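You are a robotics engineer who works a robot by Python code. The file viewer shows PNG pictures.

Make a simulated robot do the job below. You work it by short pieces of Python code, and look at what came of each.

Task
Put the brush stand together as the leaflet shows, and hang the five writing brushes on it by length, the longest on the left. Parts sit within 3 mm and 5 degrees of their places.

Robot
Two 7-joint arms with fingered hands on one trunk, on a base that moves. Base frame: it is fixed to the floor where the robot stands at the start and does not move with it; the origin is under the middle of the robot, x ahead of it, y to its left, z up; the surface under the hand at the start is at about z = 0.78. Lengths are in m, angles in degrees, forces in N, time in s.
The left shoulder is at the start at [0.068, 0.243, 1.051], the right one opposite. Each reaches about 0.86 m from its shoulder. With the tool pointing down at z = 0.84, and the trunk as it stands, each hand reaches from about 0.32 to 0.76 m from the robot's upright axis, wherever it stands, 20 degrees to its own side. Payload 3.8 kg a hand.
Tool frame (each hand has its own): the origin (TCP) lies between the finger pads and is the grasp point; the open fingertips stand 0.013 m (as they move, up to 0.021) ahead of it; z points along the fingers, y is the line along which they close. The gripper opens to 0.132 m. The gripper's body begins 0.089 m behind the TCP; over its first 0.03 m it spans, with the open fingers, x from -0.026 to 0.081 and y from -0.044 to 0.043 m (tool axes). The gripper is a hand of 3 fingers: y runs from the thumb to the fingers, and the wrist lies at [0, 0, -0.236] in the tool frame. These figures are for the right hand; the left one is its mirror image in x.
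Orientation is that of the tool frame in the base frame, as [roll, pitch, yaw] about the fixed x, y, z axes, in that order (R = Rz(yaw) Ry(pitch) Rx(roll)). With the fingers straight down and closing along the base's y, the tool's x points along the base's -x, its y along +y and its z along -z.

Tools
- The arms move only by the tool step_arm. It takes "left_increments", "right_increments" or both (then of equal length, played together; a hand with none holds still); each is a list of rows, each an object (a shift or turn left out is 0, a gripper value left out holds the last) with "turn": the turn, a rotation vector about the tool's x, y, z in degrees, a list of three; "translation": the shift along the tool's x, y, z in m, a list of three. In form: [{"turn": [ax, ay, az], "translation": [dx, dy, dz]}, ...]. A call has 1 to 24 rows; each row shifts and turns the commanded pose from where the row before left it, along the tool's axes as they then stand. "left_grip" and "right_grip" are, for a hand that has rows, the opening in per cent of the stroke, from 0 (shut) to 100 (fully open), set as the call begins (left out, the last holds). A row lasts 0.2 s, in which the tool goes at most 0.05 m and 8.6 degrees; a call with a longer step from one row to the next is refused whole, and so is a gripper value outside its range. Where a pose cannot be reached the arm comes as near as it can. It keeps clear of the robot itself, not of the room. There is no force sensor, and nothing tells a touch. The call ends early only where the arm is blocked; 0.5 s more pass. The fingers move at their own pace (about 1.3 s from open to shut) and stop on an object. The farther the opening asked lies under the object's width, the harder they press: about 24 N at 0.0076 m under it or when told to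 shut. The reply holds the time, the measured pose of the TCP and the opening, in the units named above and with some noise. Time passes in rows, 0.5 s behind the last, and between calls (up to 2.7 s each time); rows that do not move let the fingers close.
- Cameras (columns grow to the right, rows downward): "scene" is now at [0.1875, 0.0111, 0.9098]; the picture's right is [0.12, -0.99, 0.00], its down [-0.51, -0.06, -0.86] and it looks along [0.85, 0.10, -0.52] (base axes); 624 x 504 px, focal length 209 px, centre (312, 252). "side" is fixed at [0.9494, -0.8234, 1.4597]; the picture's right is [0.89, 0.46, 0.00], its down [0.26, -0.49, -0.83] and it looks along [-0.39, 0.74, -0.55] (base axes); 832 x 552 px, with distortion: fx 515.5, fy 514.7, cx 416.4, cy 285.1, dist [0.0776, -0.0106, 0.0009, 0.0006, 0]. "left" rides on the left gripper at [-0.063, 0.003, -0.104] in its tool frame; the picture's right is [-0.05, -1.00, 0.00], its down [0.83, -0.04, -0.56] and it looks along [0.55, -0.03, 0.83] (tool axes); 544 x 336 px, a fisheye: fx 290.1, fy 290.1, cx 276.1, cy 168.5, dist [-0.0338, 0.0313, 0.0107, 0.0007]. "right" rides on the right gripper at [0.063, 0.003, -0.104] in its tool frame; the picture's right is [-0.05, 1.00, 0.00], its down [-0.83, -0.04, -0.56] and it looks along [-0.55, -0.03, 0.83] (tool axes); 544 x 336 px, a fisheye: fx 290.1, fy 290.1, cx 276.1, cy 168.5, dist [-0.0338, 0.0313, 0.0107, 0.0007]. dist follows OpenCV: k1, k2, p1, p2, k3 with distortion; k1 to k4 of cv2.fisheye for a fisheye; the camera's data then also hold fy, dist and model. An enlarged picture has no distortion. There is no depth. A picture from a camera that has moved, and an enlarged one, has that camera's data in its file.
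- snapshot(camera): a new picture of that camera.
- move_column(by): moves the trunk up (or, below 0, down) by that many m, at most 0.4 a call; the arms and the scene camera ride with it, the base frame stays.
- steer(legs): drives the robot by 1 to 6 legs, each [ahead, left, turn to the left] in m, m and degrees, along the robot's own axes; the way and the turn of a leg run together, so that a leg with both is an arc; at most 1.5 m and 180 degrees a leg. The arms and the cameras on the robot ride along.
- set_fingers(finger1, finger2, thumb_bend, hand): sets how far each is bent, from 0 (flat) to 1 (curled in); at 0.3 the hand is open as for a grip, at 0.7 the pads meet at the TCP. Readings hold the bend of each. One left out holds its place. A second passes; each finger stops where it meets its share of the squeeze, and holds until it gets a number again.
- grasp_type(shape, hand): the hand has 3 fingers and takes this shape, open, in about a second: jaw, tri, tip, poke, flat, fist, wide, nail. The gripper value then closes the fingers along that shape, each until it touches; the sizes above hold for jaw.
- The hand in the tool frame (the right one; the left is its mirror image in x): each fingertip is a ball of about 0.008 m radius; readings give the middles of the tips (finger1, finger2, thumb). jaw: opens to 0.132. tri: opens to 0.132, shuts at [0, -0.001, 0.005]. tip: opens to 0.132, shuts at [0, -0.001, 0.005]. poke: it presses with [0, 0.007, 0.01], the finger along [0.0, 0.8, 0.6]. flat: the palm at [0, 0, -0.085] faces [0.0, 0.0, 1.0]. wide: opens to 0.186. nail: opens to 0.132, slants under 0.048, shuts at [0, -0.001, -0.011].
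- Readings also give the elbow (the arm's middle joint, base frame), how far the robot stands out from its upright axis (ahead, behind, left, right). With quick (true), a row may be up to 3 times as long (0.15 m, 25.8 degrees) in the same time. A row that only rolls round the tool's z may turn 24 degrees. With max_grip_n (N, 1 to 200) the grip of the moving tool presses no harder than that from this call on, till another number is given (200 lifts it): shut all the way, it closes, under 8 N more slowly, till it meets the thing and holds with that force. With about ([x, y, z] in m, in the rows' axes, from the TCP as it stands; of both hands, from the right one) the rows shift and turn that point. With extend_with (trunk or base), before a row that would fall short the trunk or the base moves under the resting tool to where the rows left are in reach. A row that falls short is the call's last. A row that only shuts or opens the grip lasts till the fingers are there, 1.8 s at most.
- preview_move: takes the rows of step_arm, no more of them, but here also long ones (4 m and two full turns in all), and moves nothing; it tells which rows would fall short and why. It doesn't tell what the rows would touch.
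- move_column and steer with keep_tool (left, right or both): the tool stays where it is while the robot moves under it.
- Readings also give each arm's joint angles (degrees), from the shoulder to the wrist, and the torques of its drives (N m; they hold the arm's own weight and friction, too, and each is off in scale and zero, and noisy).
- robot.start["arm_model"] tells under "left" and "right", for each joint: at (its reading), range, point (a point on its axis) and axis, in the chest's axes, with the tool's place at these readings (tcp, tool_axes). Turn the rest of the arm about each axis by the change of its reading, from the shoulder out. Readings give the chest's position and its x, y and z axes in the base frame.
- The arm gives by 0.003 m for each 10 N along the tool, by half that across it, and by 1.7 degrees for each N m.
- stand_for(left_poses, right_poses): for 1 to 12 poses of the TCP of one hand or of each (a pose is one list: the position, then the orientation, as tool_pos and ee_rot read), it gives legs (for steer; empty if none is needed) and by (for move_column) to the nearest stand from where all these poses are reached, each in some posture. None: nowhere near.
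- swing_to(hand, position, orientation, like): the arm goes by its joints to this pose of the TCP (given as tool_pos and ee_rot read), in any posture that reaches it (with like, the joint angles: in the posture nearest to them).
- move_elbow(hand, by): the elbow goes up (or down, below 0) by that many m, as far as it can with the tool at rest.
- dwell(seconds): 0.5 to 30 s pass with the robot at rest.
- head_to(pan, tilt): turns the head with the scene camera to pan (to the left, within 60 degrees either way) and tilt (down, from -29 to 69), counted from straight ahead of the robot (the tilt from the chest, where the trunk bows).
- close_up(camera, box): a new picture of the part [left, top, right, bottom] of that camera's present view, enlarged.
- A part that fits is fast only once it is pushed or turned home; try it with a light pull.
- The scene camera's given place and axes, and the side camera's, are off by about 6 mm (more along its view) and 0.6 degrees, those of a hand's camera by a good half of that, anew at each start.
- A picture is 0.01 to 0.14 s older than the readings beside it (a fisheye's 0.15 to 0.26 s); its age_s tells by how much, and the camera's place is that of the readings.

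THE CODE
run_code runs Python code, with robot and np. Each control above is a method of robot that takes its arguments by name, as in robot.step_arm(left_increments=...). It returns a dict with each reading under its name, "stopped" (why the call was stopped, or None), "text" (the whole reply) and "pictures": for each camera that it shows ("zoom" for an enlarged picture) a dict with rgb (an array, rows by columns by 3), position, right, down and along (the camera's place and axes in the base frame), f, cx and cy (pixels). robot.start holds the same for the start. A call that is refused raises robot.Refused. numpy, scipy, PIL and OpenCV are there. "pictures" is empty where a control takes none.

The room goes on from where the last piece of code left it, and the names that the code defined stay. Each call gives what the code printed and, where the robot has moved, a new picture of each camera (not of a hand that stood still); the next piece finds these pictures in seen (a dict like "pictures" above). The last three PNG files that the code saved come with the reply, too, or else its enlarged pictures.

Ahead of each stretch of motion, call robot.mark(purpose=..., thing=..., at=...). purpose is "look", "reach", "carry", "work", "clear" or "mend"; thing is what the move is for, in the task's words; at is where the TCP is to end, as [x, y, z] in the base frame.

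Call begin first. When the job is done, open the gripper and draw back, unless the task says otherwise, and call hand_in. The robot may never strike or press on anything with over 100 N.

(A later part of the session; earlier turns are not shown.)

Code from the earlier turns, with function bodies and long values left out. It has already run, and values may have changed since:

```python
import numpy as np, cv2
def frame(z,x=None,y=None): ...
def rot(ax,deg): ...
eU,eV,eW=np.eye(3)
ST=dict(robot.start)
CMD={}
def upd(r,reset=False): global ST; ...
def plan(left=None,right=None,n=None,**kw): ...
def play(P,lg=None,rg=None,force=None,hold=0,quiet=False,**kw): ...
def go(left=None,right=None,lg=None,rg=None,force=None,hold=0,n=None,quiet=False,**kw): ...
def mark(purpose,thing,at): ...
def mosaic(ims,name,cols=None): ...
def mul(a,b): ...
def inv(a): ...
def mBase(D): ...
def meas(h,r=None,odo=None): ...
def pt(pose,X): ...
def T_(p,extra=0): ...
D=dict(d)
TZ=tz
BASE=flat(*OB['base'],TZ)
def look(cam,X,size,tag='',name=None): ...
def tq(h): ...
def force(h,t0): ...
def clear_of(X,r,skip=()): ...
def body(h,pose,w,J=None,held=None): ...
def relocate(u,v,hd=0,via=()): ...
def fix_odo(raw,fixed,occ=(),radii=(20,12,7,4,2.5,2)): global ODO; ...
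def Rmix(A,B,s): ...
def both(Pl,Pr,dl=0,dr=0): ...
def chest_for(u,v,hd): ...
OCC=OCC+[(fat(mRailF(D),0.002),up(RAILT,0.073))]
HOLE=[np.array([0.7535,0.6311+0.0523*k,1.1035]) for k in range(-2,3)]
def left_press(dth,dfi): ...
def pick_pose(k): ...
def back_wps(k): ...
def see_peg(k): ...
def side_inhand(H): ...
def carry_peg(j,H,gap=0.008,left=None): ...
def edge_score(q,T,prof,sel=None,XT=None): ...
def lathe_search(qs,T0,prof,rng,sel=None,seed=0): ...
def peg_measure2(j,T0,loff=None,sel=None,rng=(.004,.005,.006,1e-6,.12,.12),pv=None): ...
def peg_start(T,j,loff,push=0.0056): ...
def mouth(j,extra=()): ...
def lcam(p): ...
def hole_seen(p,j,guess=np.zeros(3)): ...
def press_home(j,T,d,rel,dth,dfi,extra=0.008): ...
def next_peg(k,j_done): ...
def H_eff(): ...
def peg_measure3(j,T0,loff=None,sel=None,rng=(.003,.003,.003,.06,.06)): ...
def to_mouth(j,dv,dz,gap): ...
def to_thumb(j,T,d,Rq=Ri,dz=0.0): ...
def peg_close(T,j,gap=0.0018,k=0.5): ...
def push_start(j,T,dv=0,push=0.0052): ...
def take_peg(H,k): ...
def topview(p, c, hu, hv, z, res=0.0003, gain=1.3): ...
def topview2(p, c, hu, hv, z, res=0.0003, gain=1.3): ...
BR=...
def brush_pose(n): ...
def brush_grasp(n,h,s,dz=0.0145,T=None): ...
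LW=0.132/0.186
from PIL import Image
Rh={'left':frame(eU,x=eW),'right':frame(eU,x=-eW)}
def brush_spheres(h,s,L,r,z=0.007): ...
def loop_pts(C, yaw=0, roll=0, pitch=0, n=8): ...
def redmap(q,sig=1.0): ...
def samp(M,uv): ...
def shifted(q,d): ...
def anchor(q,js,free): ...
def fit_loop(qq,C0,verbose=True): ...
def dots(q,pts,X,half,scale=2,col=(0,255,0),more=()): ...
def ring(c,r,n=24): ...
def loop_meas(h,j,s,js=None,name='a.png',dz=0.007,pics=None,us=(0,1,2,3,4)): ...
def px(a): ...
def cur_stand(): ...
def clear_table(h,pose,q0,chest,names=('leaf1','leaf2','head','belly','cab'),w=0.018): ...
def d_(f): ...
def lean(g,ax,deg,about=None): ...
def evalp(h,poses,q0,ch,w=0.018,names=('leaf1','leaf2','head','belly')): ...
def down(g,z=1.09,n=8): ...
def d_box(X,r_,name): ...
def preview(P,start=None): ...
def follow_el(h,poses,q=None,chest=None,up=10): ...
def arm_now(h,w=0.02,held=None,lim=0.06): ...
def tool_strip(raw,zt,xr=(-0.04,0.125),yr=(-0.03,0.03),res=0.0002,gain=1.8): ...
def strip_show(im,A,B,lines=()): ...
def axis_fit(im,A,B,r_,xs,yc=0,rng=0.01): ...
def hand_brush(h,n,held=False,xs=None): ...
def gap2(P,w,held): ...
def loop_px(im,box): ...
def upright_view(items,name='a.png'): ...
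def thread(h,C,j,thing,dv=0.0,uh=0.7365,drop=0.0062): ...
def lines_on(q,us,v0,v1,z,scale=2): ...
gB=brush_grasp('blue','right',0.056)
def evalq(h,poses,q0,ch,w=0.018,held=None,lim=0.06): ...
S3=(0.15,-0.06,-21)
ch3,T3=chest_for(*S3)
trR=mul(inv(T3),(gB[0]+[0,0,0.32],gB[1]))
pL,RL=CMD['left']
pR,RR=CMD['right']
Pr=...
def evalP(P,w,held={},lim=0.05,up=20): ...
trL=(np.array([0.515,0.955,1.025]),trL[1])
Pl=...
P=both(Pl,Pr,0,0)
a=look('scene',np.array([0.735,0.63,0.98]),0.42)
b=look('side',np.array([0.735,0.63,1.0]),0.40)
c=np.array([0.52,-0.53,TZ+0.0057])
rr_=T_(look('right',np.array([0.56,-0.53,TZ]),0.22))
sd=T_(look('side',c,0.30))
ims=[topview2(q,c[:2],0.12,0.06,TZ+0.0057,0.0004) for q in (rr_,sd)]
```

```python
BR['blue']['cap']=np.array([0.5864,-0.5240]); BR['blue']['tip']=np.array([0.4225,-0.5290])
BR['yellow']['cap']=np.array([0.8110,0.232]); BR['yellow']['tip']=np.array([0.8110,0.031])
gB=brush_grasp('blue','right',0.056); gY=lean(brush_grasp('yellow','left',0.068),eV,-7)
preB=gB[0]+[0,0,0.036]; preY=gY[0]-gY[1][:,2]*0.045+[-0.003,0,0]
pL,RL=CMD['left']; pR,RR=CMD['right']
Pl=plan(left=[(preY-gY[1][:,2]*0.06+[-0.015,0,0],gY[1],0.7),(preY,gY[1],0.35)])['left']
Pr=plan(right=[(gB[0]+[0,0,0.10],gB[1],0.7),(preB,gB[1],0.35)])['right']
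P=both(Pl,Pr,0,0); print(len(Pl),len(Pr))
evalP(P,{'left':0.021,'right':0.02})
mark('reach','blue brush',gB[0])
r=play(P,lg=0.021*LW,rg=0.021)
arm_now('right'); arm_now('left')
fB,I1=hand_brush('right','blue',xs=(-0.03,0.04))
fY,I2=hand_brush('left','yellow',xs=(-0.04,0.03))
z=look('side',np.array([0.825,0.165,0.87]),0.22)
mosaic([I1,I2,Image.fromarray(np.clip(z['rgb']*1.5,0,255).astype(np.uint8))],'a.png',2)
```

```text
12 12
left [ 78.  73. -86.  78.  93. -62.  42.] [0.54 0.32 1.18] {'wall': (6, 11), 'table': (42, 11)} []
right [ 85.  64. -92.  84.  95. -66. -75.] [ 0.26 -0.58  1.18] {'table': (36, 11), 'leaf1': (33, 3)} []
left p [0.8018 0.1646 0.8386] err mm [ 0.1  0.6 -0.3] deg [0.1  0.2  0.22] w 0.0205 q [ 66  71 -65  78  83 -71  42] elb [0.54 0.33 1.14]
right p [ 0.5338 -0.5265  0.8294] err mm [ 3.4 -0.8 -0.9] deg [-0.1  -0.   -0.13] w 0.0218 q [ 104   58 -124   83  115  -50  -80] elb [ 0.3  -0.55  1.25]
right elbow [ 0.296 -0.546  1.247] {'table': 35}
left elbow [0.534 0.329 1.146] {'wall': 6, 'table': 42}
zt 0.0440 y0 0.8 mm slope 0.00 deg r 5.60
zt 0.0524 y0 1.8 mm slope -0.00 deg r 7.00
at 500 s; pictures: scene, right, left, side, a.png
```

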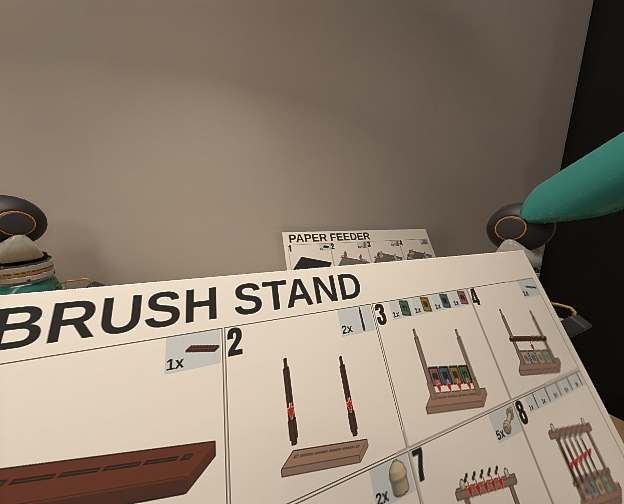

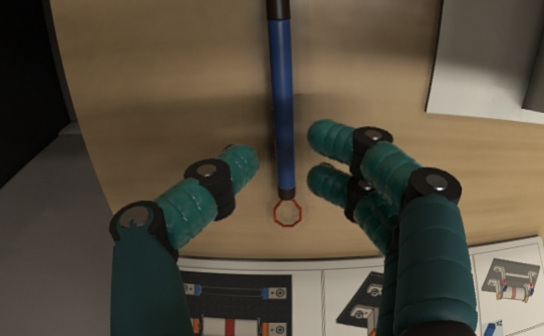

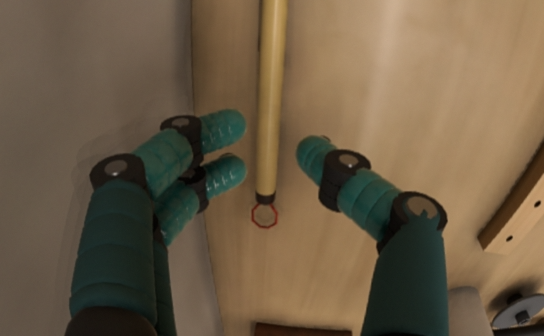

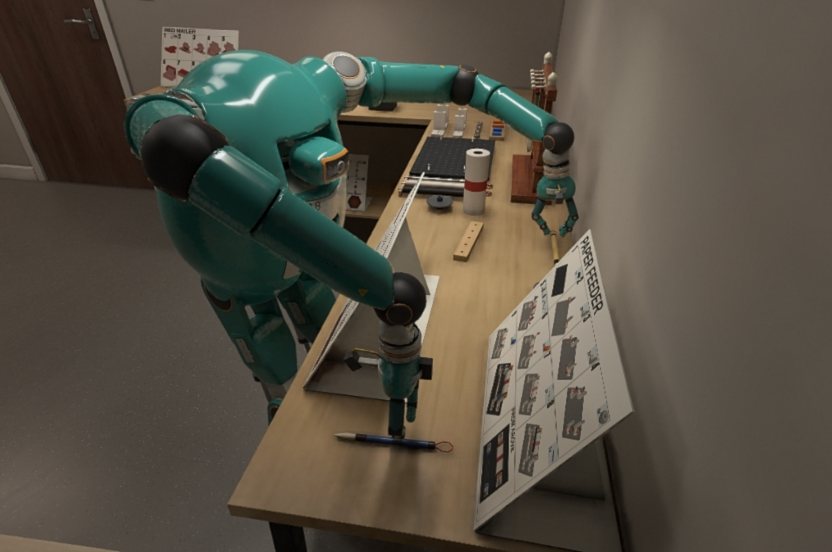

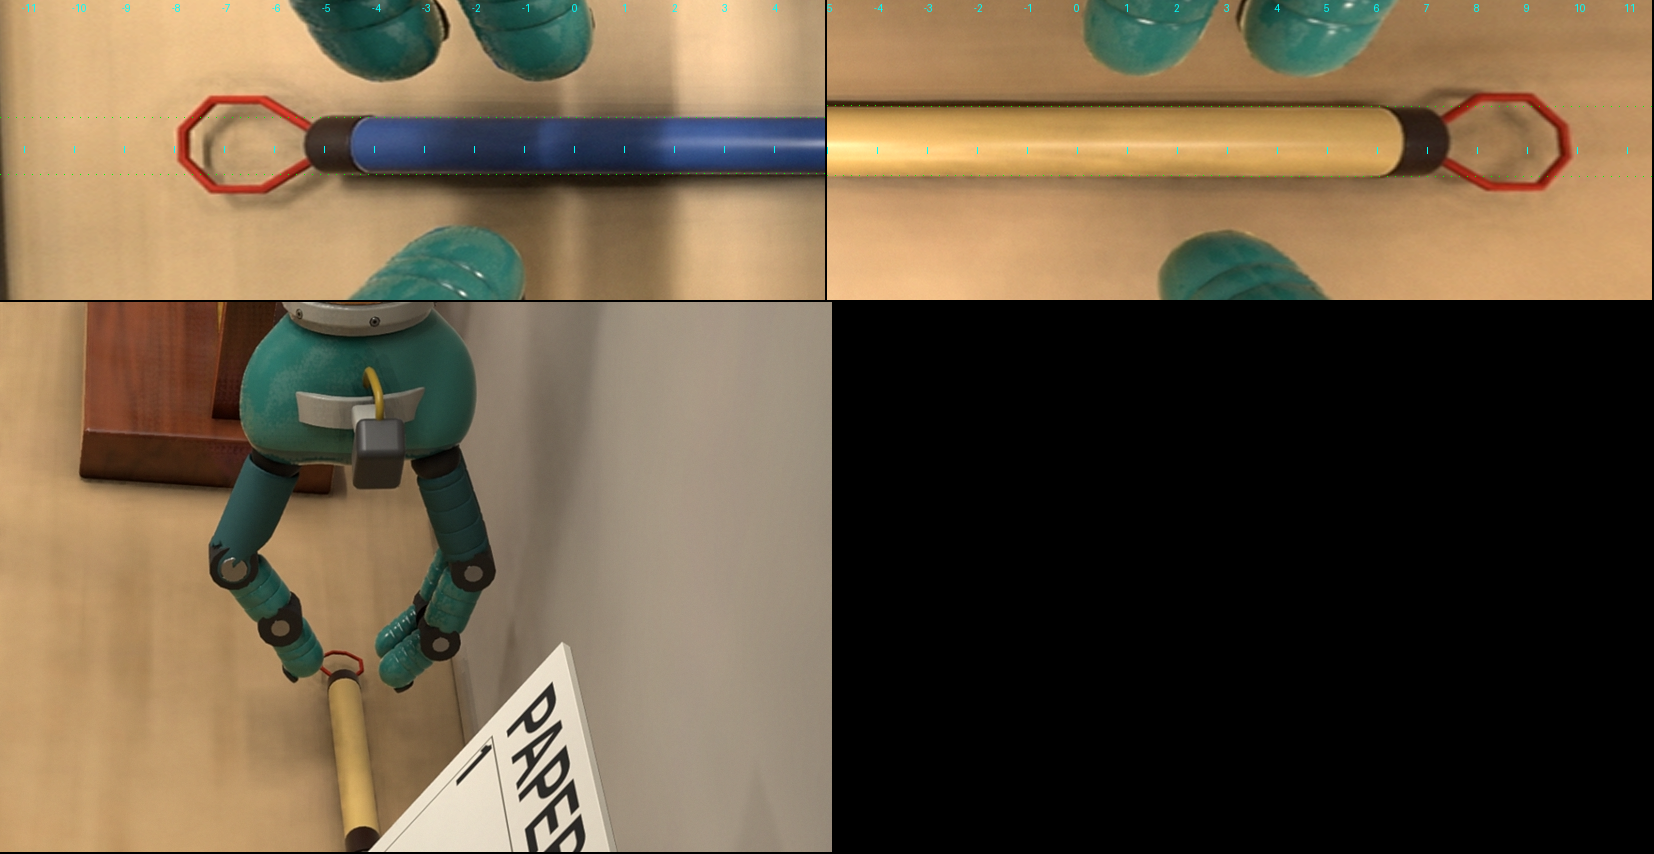

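```python
tB=np.array([0.5304,-0.5247,0.7948]); tY=np.array([0.8090,0.1640,0.7957])
t0r=tq('right'); t0l=tq('left')
mark('reach','blue brush and yellow brush',tB)
r=go(left=[(tY,gY[1],0.18)],right=[(tB,gB[1],0.15)],lg=0.019*LW,rg=0.018)
print(force('left',t0l),force('right',t0r),ST['left_fingertips'],ST['right_fingertips'])
fB,I1=hand_brush('right','blue',xs=(-0.035,0.04))
fY,I2=hand_brush('left','yellow',xs=(-0.04,0.03))
z=look('side',np.array([0.825,0.165,0.82]),0.2); z2=look('side',np.array([0.53,-0.525,0.80]),0.1)
mosaic([I1,I2,Image.fromarray(np.clip(z2['rgb']*1.5,0,255).astype(np.uint8)),Image.fromarray(np.clip(z['rgb']*1.5,0,255).astype(np.uint8))],'a.png',2)
```

```text
left p [0.8072 0.164  0.7973] err mm [-1.8  0.   1.6] deg [0.1  0.2  0.12] w 0.019 q [ 63  67 -66  72  82 -67  40] elb [0.54 0.32 1.12]
right p [ 0.5305 -0.5248  0.7945] err mm [ 0.1 -0.1 -0.3] deg [-0.1  -0.1  -0.13] w 0.016 q [ 100   56 -124   80  114  -46  -80] elb [ 0.3  -0.54  1.23]
[-0.2  0.1 -1.4] [ 0.1 -0.6 -0.1] [[-0.0119, 0.0181, 0.0048], [0.0117, 0.0183, 0.0048], [0.0002, -0.0179, 0.0034]] [[0.0121, 0.0172, 0.005], [-0.0118, 0.0164, 0.0064], [-0.0006, -0.0182, 0.0041]]
zt 0.0091 y0 -0.7 mm slope -0.00 deg r 5.70
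zt 0.0108 y0 0.6 mm slope -0.00 deg r 7.00
at 502 s; pictures: scene, right, left, side, a.png
```

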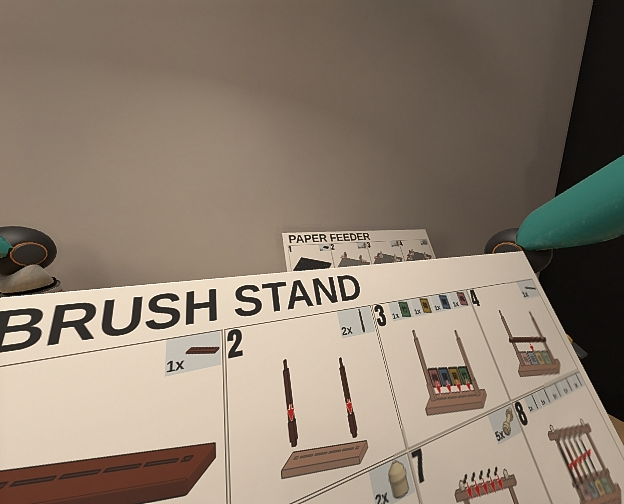

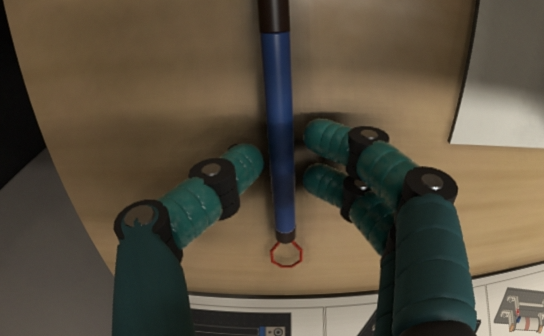

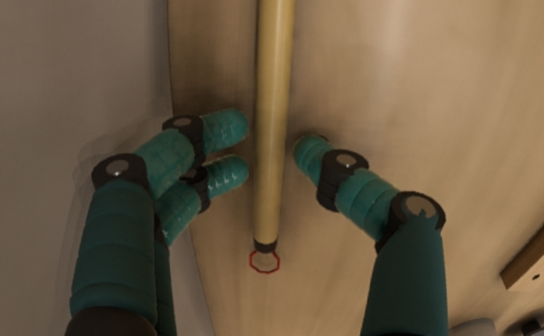

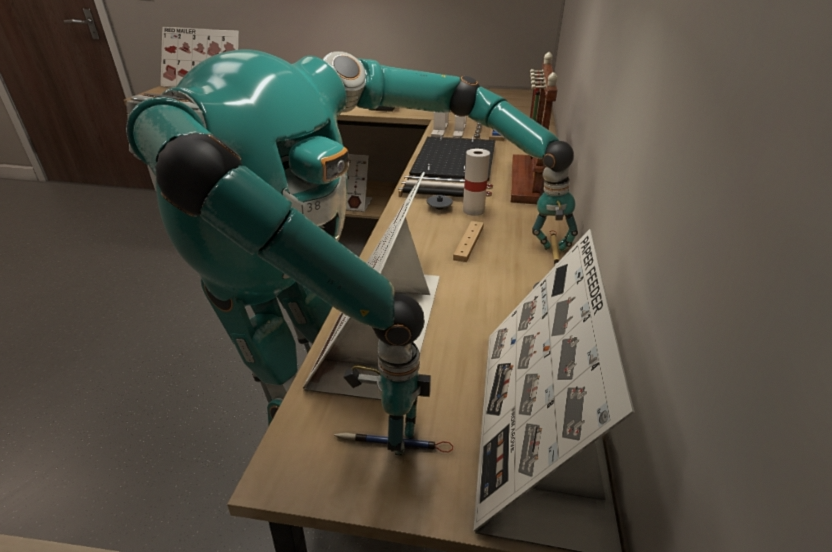

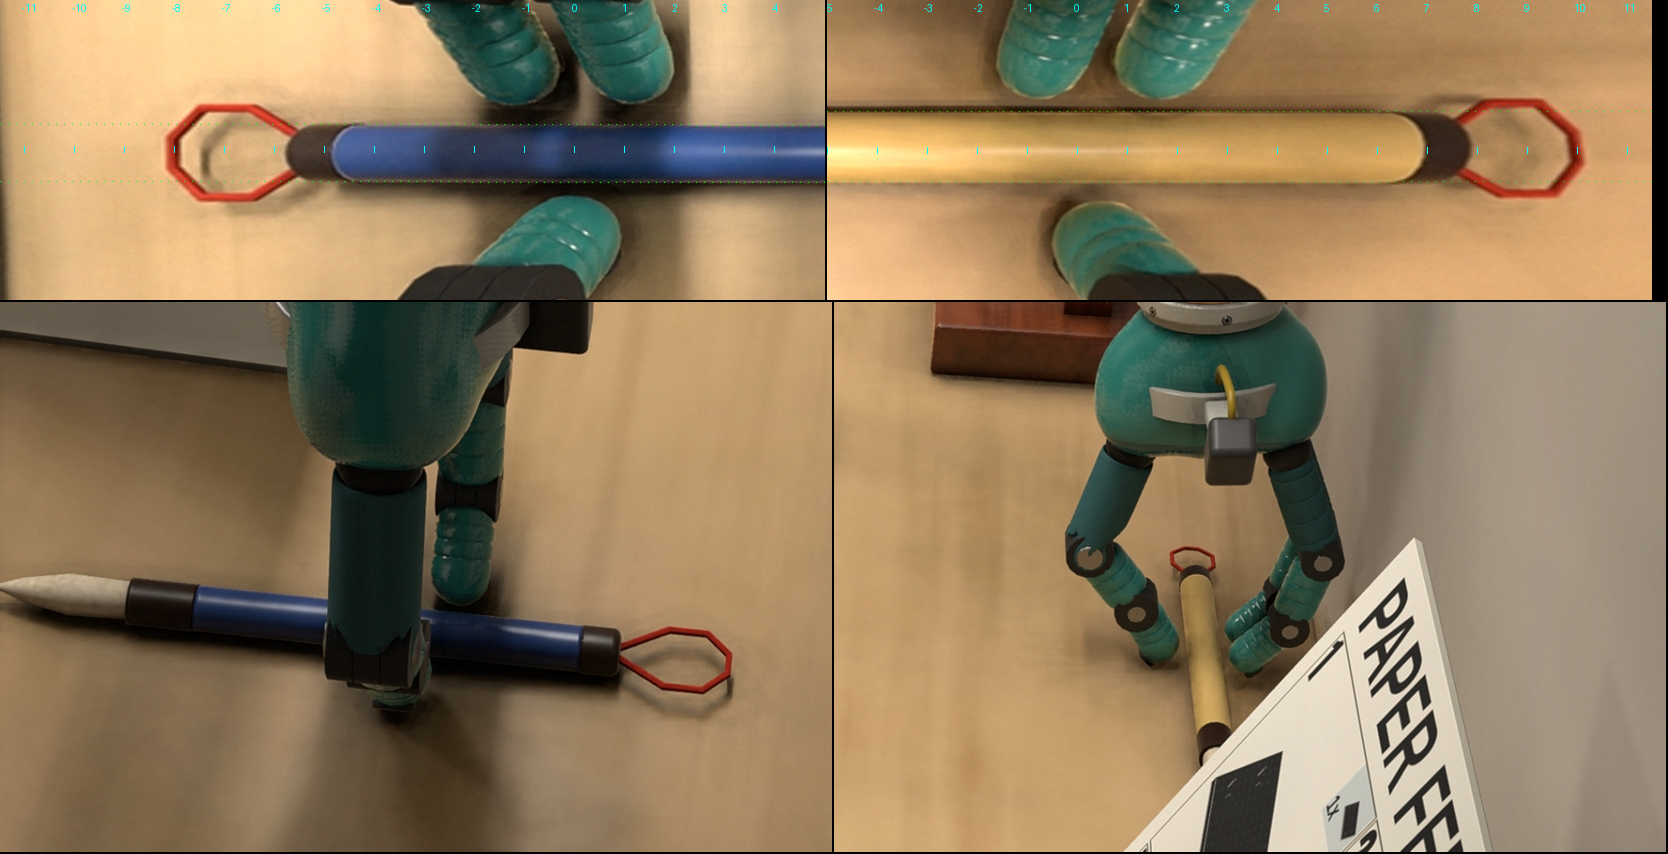

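```python
pL,RL=CMD['left']; pR,RR=CMD['right']
r=go(left=[(pL+[0.0003,0,-0.0008],RL,0.05)],right=[(pR+[0,0,-0.0010],RR,0.05)],n=1)
print(force('left',t0l),force('right',t0r),ST['left_fingertips'],ST['right_fingertips'])
fB,I1=hand_brush('right','blue',xs=(-0.035,0.04))
fY,I2=hand_brush('left','yellow',xs=(-0.04,0.03))
mosaic([I1,I2],'a.png',2)
```

```text
left p [0.8084 0.1647 0.7959] err mm [-0.9  0.7  1. ] deg [0.1  0.2  0.22] w 0.0193 q [ 63  66 -66  71  82 -67  40] elb [0.54 0.31 1.12]
right p [ 0.5306 -0.5247  0.7943] err mm [ 0.2 -0.   0.5] deg [-0.1  -0.1  -0.13] w 0.0164 q [ 100   56 -124   80  114  -46  -80] elb [ 0.3  -0.54  1.23]
[ 0.5 -0.9 -2.9] [-0.5  0.1 -1.4] [[-0.0119, 0.0181, 0.0048], [0.0117, 0.0183, 0.0048], [0.0002, -0.0179, 0.0034]] [[0.0121, 0.0172, 0.005], [-0.0121, 0.0164, 0.0046], [-0.0006, -0.0182, 0.0041]]
zt 0.0089 y0 -0.5 mm slope -0.18 deg r 5.80
zt 0.0094 y0 0.6 mm slope -0.00 deg r 7.00
at 502 s; pictures: scene, side, a.png
```

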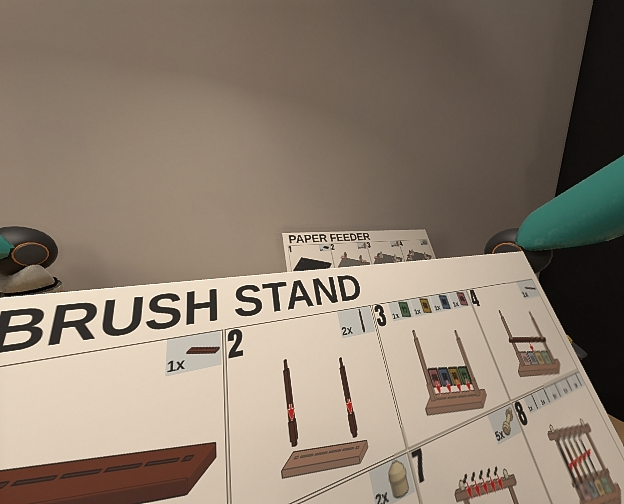

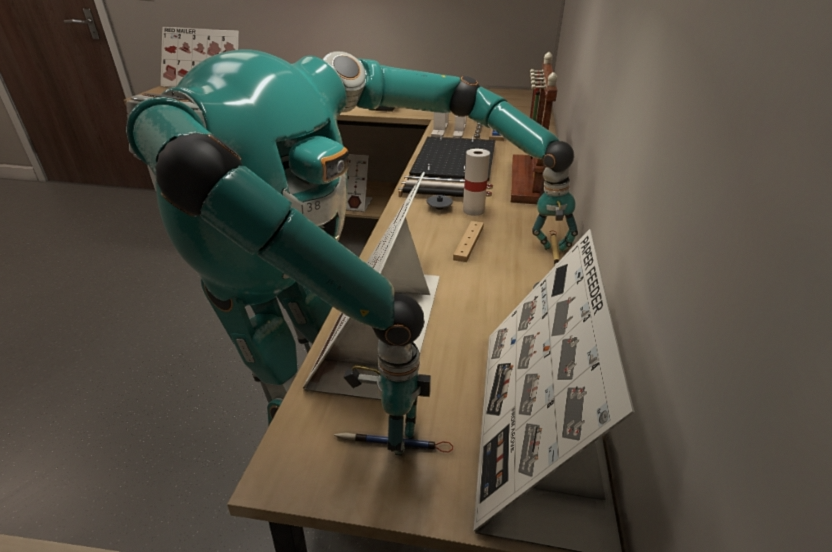

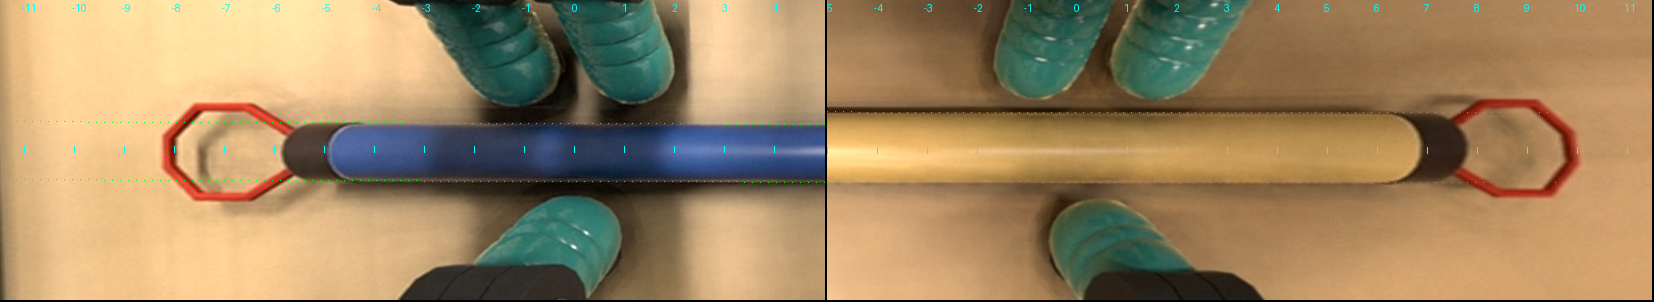

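```python
z3=[{'translation':[0,0,0],'turn':[0,0,0]}]*3
r=upd(robot.step_arm(left_increments=z3,right_increments=z3,left_grip=0,right_grip=0,max_grip_n=10))
print(r['stopped'],ST['left_gripper_width'],ST['right_gripper_width'],ST['left_fingertips'],ST['right_fingertips'])
fB,I1=hand_brush('right','blue',xs=(0.022,0.045))
fY,I2=hand_brush('left','yellow',xs=(-0.045,-0.02))
z=look('side',np.array([0.815,0.18,0.80]),0.12); z2=look('side',np.array([0.55,-0.525,0.80]),0.1)
mosaic([I1,I2,Image.fromarray(np.clip(z2['rgb']*1.5,0,255).astype(np.uint8)),Image.fromarray(np.clip(z['rgb']*1.5,0,255).astype(np.uint8))],'a.png',2)
```

```text
None 0.0096 0.0059 [[-0.0116, 0.0122, 0.0059], [0.0121, 0.0103, 0.0051], [0.0001, -0.0135, 0.0042]] [[0.0129, 0.0106, 0.0051], [-0.0114, 0.0107, 0.0058], [-0.0004, -0.0113, 0.0034]]
zt 0.0087 y0 -0.5 mm slope 0.00 deg r 5.70
zt 0.0089 y0 -0.8 mm slope -1.12 deg r 6.97
at 504 s; pictures: scene, right, left, side, a.png
```

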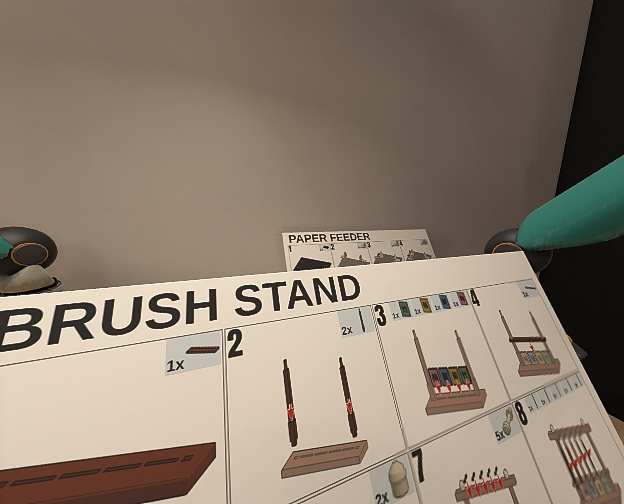

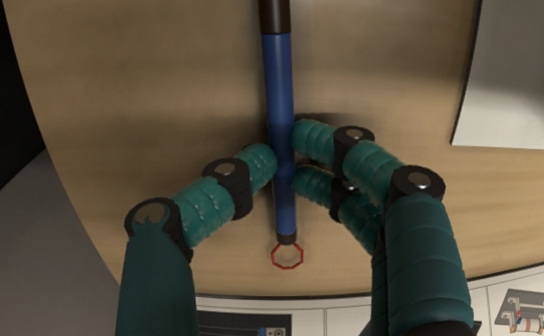

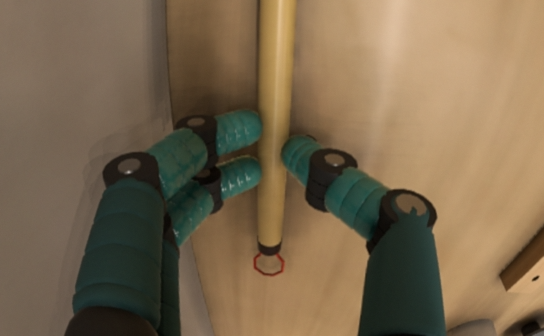

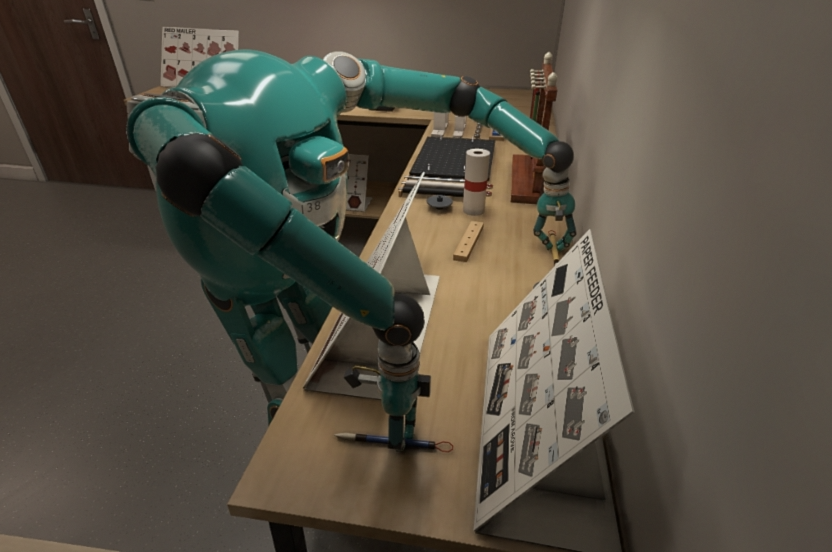

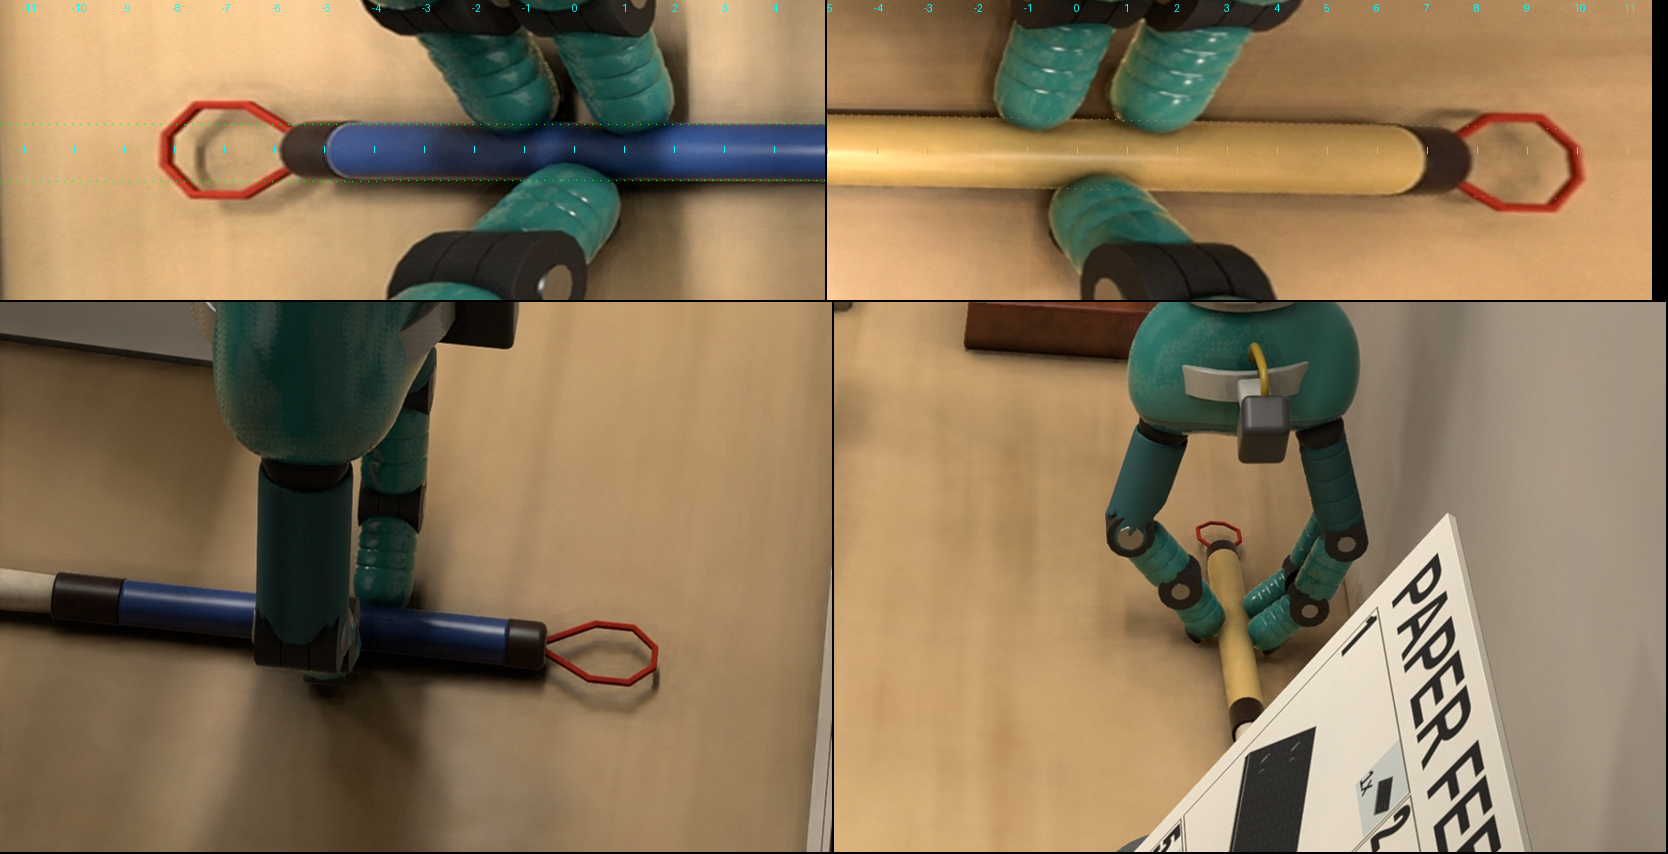

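```python
pL,RL=CMD['left']; pR,RR=CMD['right']
mark('carry','blue brush and yellow brush',pR+[0,0,0.04])
r=go(left=[(pL+[-0.002,0,0.015],RL,0.12),(pL+[-0.012,0,0.04],RL,0.25)],right=[(pR+[0,0,0.015],RR,0.12),(pR+[0,-0.002,0.04],RR,0.25)])
def held_strip(h,zt):
    sg=1 if h=='left' else -1
    raw=look(h,pt(meas(h),np.array([sg*0.025,0,0.01])),0.16)
    im,A,B=tool_strip(raw,zt,(-0.05,0.115) if h=='left' else (-0.115,0.05)); return strip_show(im,A,B)
J1=held_strip('right',0.0087); J2=held_strip('left',0.0089)
mosaic([I1,I2,J1,J2],'a.png',2)
print(ST['left_fingertips'],ST['right_fingertips'])
```

```text
left p [0.7963 0.1636 0.8363] err mm [-1.  -0.4  1.4] deg [0.1  0.1  0.12] w 0.0096 q [ 64  72 -64  79  82 -71  43] elb [0.53 0.33 1.14]
right p [ 0.5321 -0.5259  0.8332] err mm [ 1.7  0.8 -0.6] deg [-0.1  -0.1  -0.13] w 0.0058 q [ 105   59 -124   84  115  -50  -80] elb [ 0.3  -0.55  1.25]
[[-0.0116, 0.0122, 0.0059], [0.0121, 0.0103, 0.0051], [0.0001, -0.0135, 0.0042]] [[0.0129, 0.0106, 0.0051], [-0.0114, 0.0107, 0.0058], [-0.0004, -0.0113, 0.0034]]
at 506 s; pictures: scene, right, left, side, a.png
```

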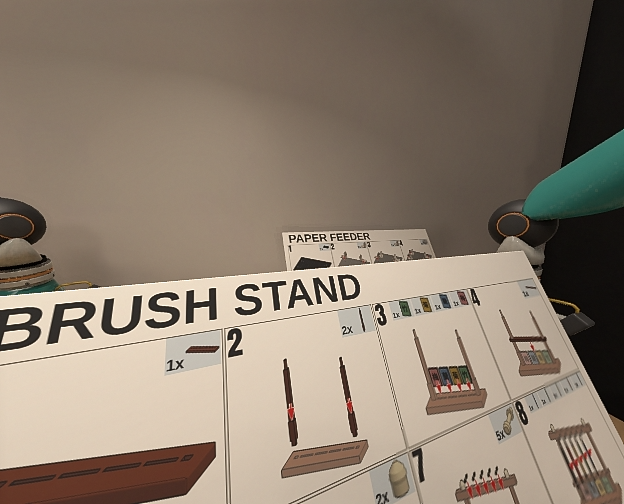

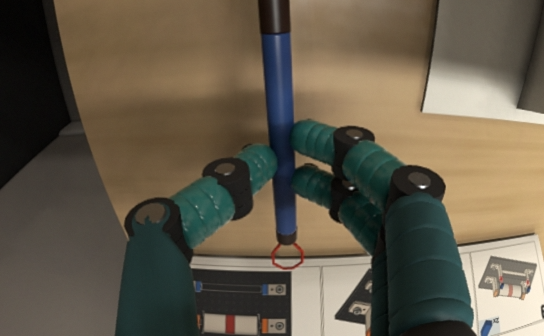

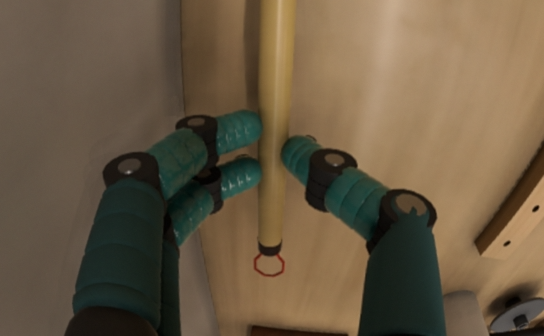

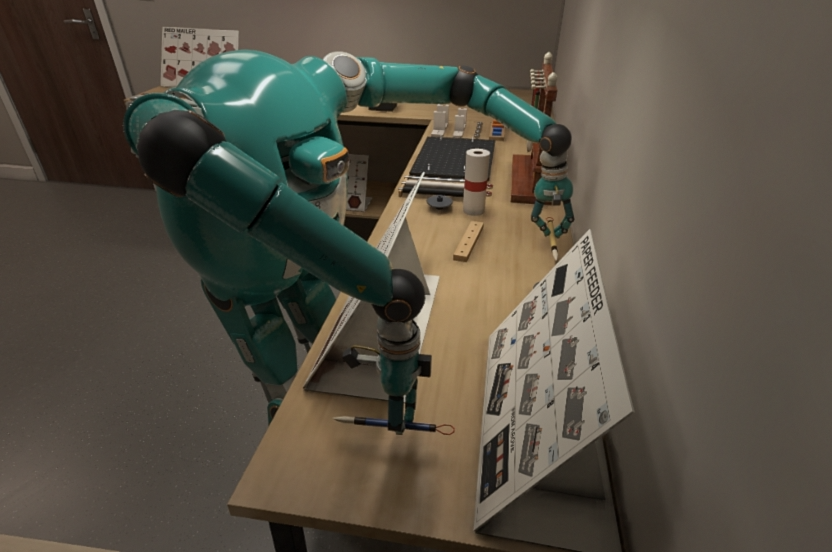

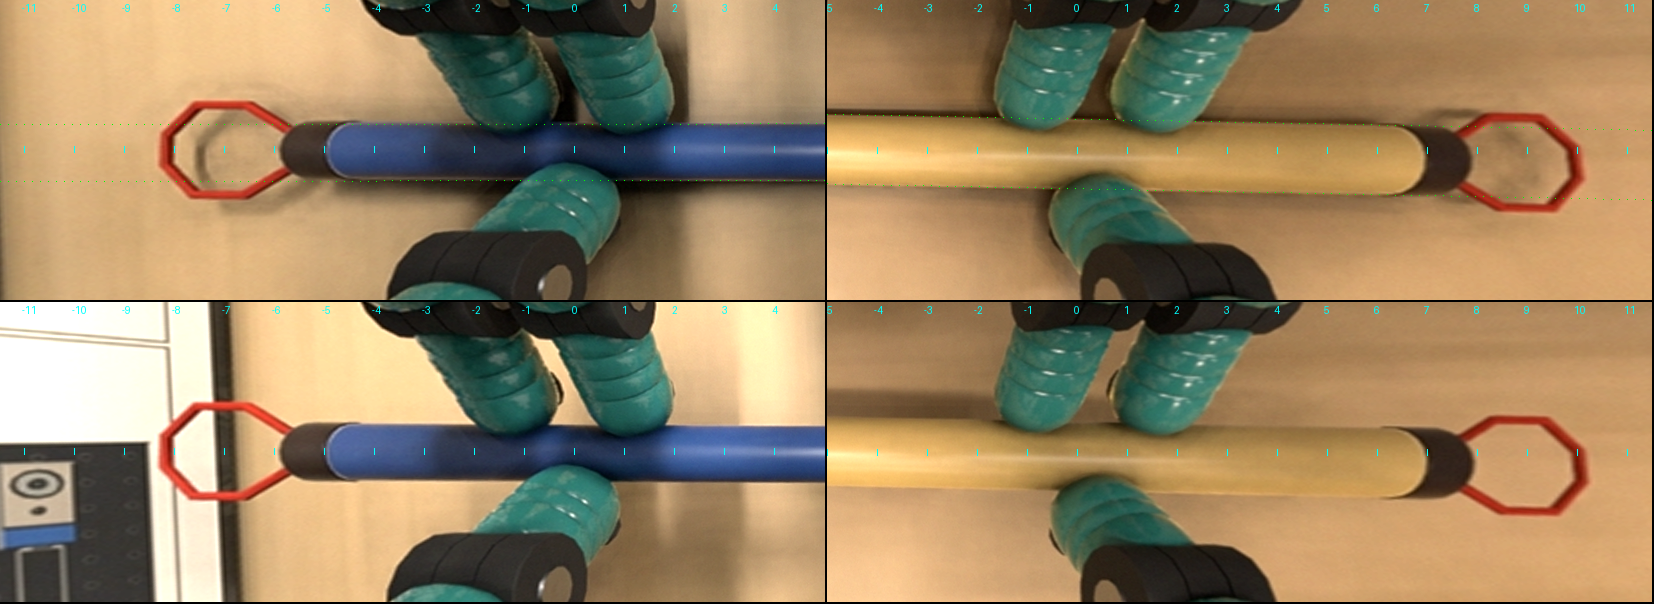

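```python
hsB=brush_spheres('right',0.053,0.164,0.0057,0.009); hsY=brush_spheres('left',0.068,0.201,0.0068,0.009)
pL,RL=CMD['left']; pR,RR=CMD['right']
Ltr=(np.array([0.665,0.075,1.06]),frame(-eW,x=rot(eW,22)@eU)); Rtr=(np.array([0.535,-0.50,1.12]),RR)
Pl=plan(left=[(np.array([0.76,0.15,0.92]),Rmix(RL,Ltr[1],0.15),0.7),(Ltr[0],Ltr[1],0.8)])['left']
Pr=plan(right=[(np.array([0.54,-0.535,1.06]),RR,0.7),(Rtr[0],RR,0.6)])['right']
P=both(Pl,Pr,0,0); print(len(Pl),len(Pr))
evalP(P,{'left':0.01,'right':0.006},{'left':hsY,'right':hsB})
def sweep(poses,held,path,w=0.01):
    X_=[];r_=[]
    for h,pose in poses.items():
        J=follow_el(h,P[h],up=20)[-1][3]; X,r1=body(h,pose,w,J,held.get(h)); X_.append(X); r_.append(r1)
    X_=np.vstack(X_); r_=np.concatenate(r_); best={}
    for a,b in zip(path[:-1],path[1:]):
        for t in np.linspace(0,1,15):
            st_=np.array(a)+(np.array(b)-np.array(a))*t
            T=chest_for(*st_)[1]
            for k,v in clear_of(X_@T[1].T+T[0],r_,skip=('head','belly')).items(): best[k]=min(best.get(k,9),v)
    return {k:int(v*1e3) for k,v in best.items() if v<0.08}
S4=(0.10,0.588,0)
print(sweep({'left':Ltr,'right':Rtr},{'left':hsY,'right':hsB},[(0.152,-0.06,-19.9),(0.115,0.14,0),S4]))
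T4=chest_for(*S4)[1]; print(mul(T4,Ltr)[0],mul(T4,Rtr)[0])
```

```text
13 11
left [ 119.   83. -102.  106.  112.  -83.   -5.] [0.5  0.33 1.32] {'wall': (19, 0)} []
right [ 122.   70. -100.   82.  117.  -91.  -78.] [ 0.24 -0.55  1.34] {'leaf1': (43, 5)} []
{'leaf1': 57}
[0.5351 0.8879 1.06  ] [0.6094 0.3031 1.12  ]
at 506 s; pictures: none, as the robot has not moved
```

```python
mark('carry','blue brush and yellow brush',Rtr[0])
r=play(P)
print(ST['left_gripper_width'],ST['right_gripper_width'])
J1=held_strip('right',0.0087); J2=held_strip('left',0.0089)
assert ST['right_gripper_width']>0.0048 and ST['left_gripper_width']>0.0085
mark('carry','blue brush and yellow brush',pt(T4,Rtr[0]))
relocate(*S4,via=[(0.115,0.14,0)])
print(ST['left_gripper_width'],ST['right_gripper_width'])
fix_odo([look('scene',[0.75,0.63,0.82],0.45)],[(mBase(D),BASE)],OCC)
K1=held_strip('right',0.0087); K2=held_strip('left',0.0089)
mosaic([J1,J2,K1,K2],'a.png',2)
print(CMD['left'],CMD['right'])
```

```text
left p [0.6657 0.0747 1.0614] err mm [ 0.7 -0.3  1.4] deg [ 0.13 -0.06  0.02] w 0.0095 q [  84   79  -54  106  101 -101    0] elb [0.53 0.33 1.24]
right p [ 0.5374 -0.5011  1.1199] err mm [ 2.4 -1.1 -0.1] deg [-0.1  -0.   -0.13] w 0.0058 q [ 133   66 -119   81  126  -83  -83] elb [ 0.24 -0.53  1.38]
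0.0095 0.0058
robot [0.1064 0.6038] -0.8 chest [0.0951 0.6071 1.175 ] pitch 10.0 [-0.471, 0.011] [0.564, 0.28, 0.567, 0.485] t 515.0
0.0092 0.0056
p0 0:110/0.18
drift mm [-0.1 -0.3] deg 0.04 [0.001  0.0024 0.1993]
(array([0.543 , 0.9046, 1.0611]), array([[ 0.7483,  0.6634, -0.0026],
       [ 0.6634, -0.7483, -0.0023],
       [-0.0035, -0.    , -1.    ]])) (array([0.6152, 0.3181, 1.1214]), array([[-0.9326, -0.3609,  0.0006],
       [-0.3609,  0.9326, -0.0016],
       [-0.    , -0.0017, -1.    ]]))
at 515 s; pictures: scene, right, left, side, a.png
```

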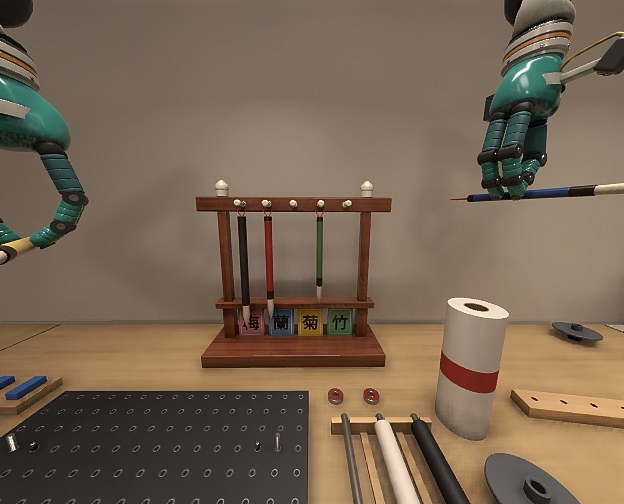

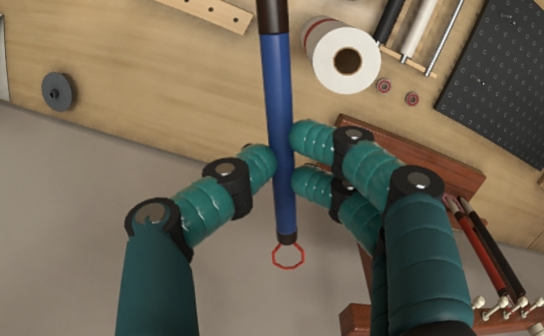

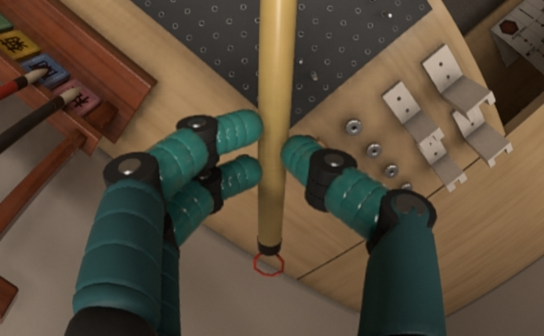

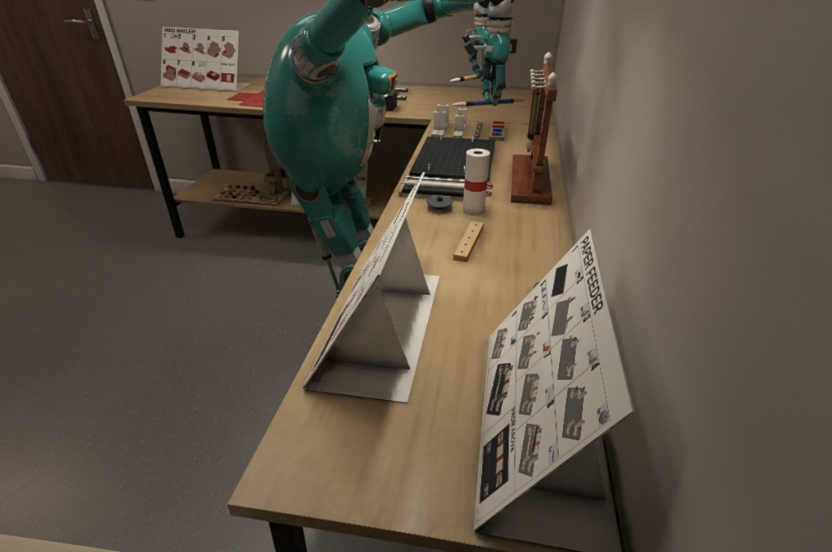

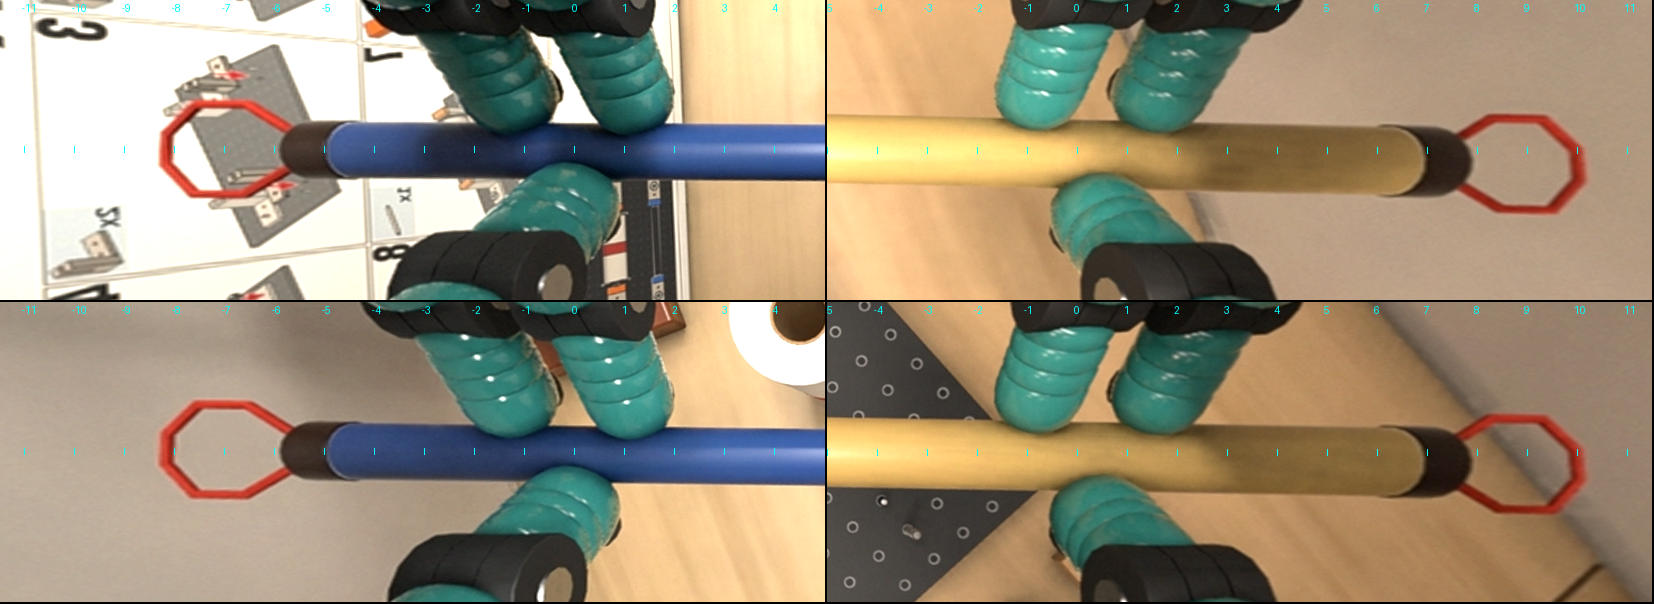

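```python
RB=Rh['right']; RY=rot(eW,-6)@Rh['left']
CB=np.array([-0.0688,0,0.010]); CY=np.array([0.084,-0.0025,0.009])
preB=np.array([0.685,HOLE[0][1],HOLE[0][2]])-RB@CB
waitY=np.array([0.675,0.675,HOLE[2][2]])-RY@CY
pL,RL=CMD['left']; pR,RR=CMD['right']
Pl=plan(left=[(np.array([0.61,0.78,1.03]),Rmix(RL,RY,0.6),0.8),(waitY,RY,0.7)])['left']
Pr=plan(right=[(np.array([0.625,0.46,1.07]),Rmix(RR,RB,0.55),0.8),(preB-[0.015,0.005,-0.003],Rmix(RR,RB,0.92),0.8),(preB,RB,0.4)])['right']
P=both(Pl,Pr,0,0); print(len(Pl),len(Pr),preB,waitY)
evalP(P,{'left':0.01,'right':0.006},{'left':hsY,'right':hsB},lim=0.06)
print(gap2(P,{'left':0.01,'right':0.006},{'left':hsY,'right':hsB}))
```

```text
18 17 [0.675  0.5265 1.0347] [0.6658 0.6735 1.0195]
left [  92.   44. -105.  119.  -16.  -93.   29.] [0.44 0.96 1.17] {'peg4': (31, 13), 'peg3': (31, 16), 'peg2': (44, 17), 'redb': (47, 17), 'blackb': (45, 13)} [(7, [111.0, 73.0, -96.0, 133.0, 56.0, -76.0, 26.0], np.float64(0.0)), (8, [108.0, 70.0, -96.0, 135.0, 47.0, -78.0, 29.0], np.float64(0.0)), (9, [106.0, 67.0, -96.0, 135.0, 38.0, -81.0, 31.0], np.float64(0.0)), (10, [103.0, 64.0, -97.0, 135.0, 30.0, -84.0, 33.0], np.float64(0.0)), (11, [101.0, 61.0, -98.0, 135.0, 22.0, -87.0, 33.0], np.float64(0.0)), (12, [99.0, 57.0, -99.0, 133.0, 15.0, -90.0, 33.0], np.float64(0.0))]
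right [  94.   42. -103.  117.  -11.  -96.   28.] [0.44 0.27 1.18] {'roll': (20, 8), 'roll2': (26, 7), 'beam': (55, 4), 'peg1': (48, 16), 'peg0': (22, 16), 'greenb': (52, 16)} []
(35, 17)
at 515 s; pictures: none, as the robot has not moved
```

```python
Pl=plan(left=[(np.array([0.625,0.80,1.02]),Rmix(RL,RY,0.55),0.8),(waitY,RY,0.7)])['left']
Pr=plan(right=[(np.array([0.625,0.48,1.085]),Rmix(RR,RB,0.5),0.8),(preB-[0.017,0.003,-0.006],Rmix(RR,RB,0.92),0.8),(preB,RB,0.4)])['right']
P=both(Pl,Pr,0,0)
evalP(P,{'left':0.01,'right':0.006},{'left':hsY,'right':hsB},lim=0.04)
g=gap2(P,{'left':0.01,'right':0.006},{'left':hsY,'right':hsB}); print(g)
tx=preview(P); print(tx.split('\n')[0]); assert 'every row is in reach' in tx and g[0]>25
mark('carry','blue brush',preB)
r=play(P)
print(ST['left_gripper_width'],ST['right_gripper_width'])
CBw,_,_=loop_meas('right',0,0.0515,js=[0,1,2],dz=0.010,name='a.png')
```

```text
left [  91.   44. -105.  119.  -16.  -93.   29.] [0.44 0.96 1.17] {'peg4': (21, 13), 'peg3': (28, 15), 'blackb': (36, 13)} [(9, [104.0, 67.0, -96.0, 132.0, 36.0, -78.0, 30.0], np.float64(0.0)), (10, [102.0, 64.0, -97.0, 132.0, 28.0, -81.0, 31.0], np.float64(0.0))]
right [  94.   42. -103.  117.  -11.  -96.   28.] [0.44 0.27 1.18] {'peg0': (22, 16)} []
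(35, 17)
every row is in reach
left p [0.6662 0.6698 1.0181] err mm [ 0.4 -3.6 -1.4] deg [-0.01 -0.3  -0.04] w 0.0082 q [ 77  46 -88 119 -24 -88  15] elb [0.42 0.98 1.11]
right p [0.6729 0.5261 1.0338] err mm [-2.1 -0.4 -0.9] deg [ 0.19  0.08 -0.04] w 0.0054 q [ 111   35 -123  117    2  -98   48] elb [0.45 0.33 1.25]
0.0082 0.0054
anchors [[-0.0, -0.5, 0.1], [-0.0, -0.6, -0.1], [0.0, 0.0, 0.0]] [0.4 0.2 0.2 0.4 0.4]
loop [0.6836 0.5271 1.1044] minus peg axis mm [-69.9   0.6   0.9] yaw -1.3 roll -1.2 in tool [-70.7   1.2  10.5] tcp-cmd [-2.1 -0.4 -0.9]
at 519 s; pictures: scene, right, left, side, a.png
```

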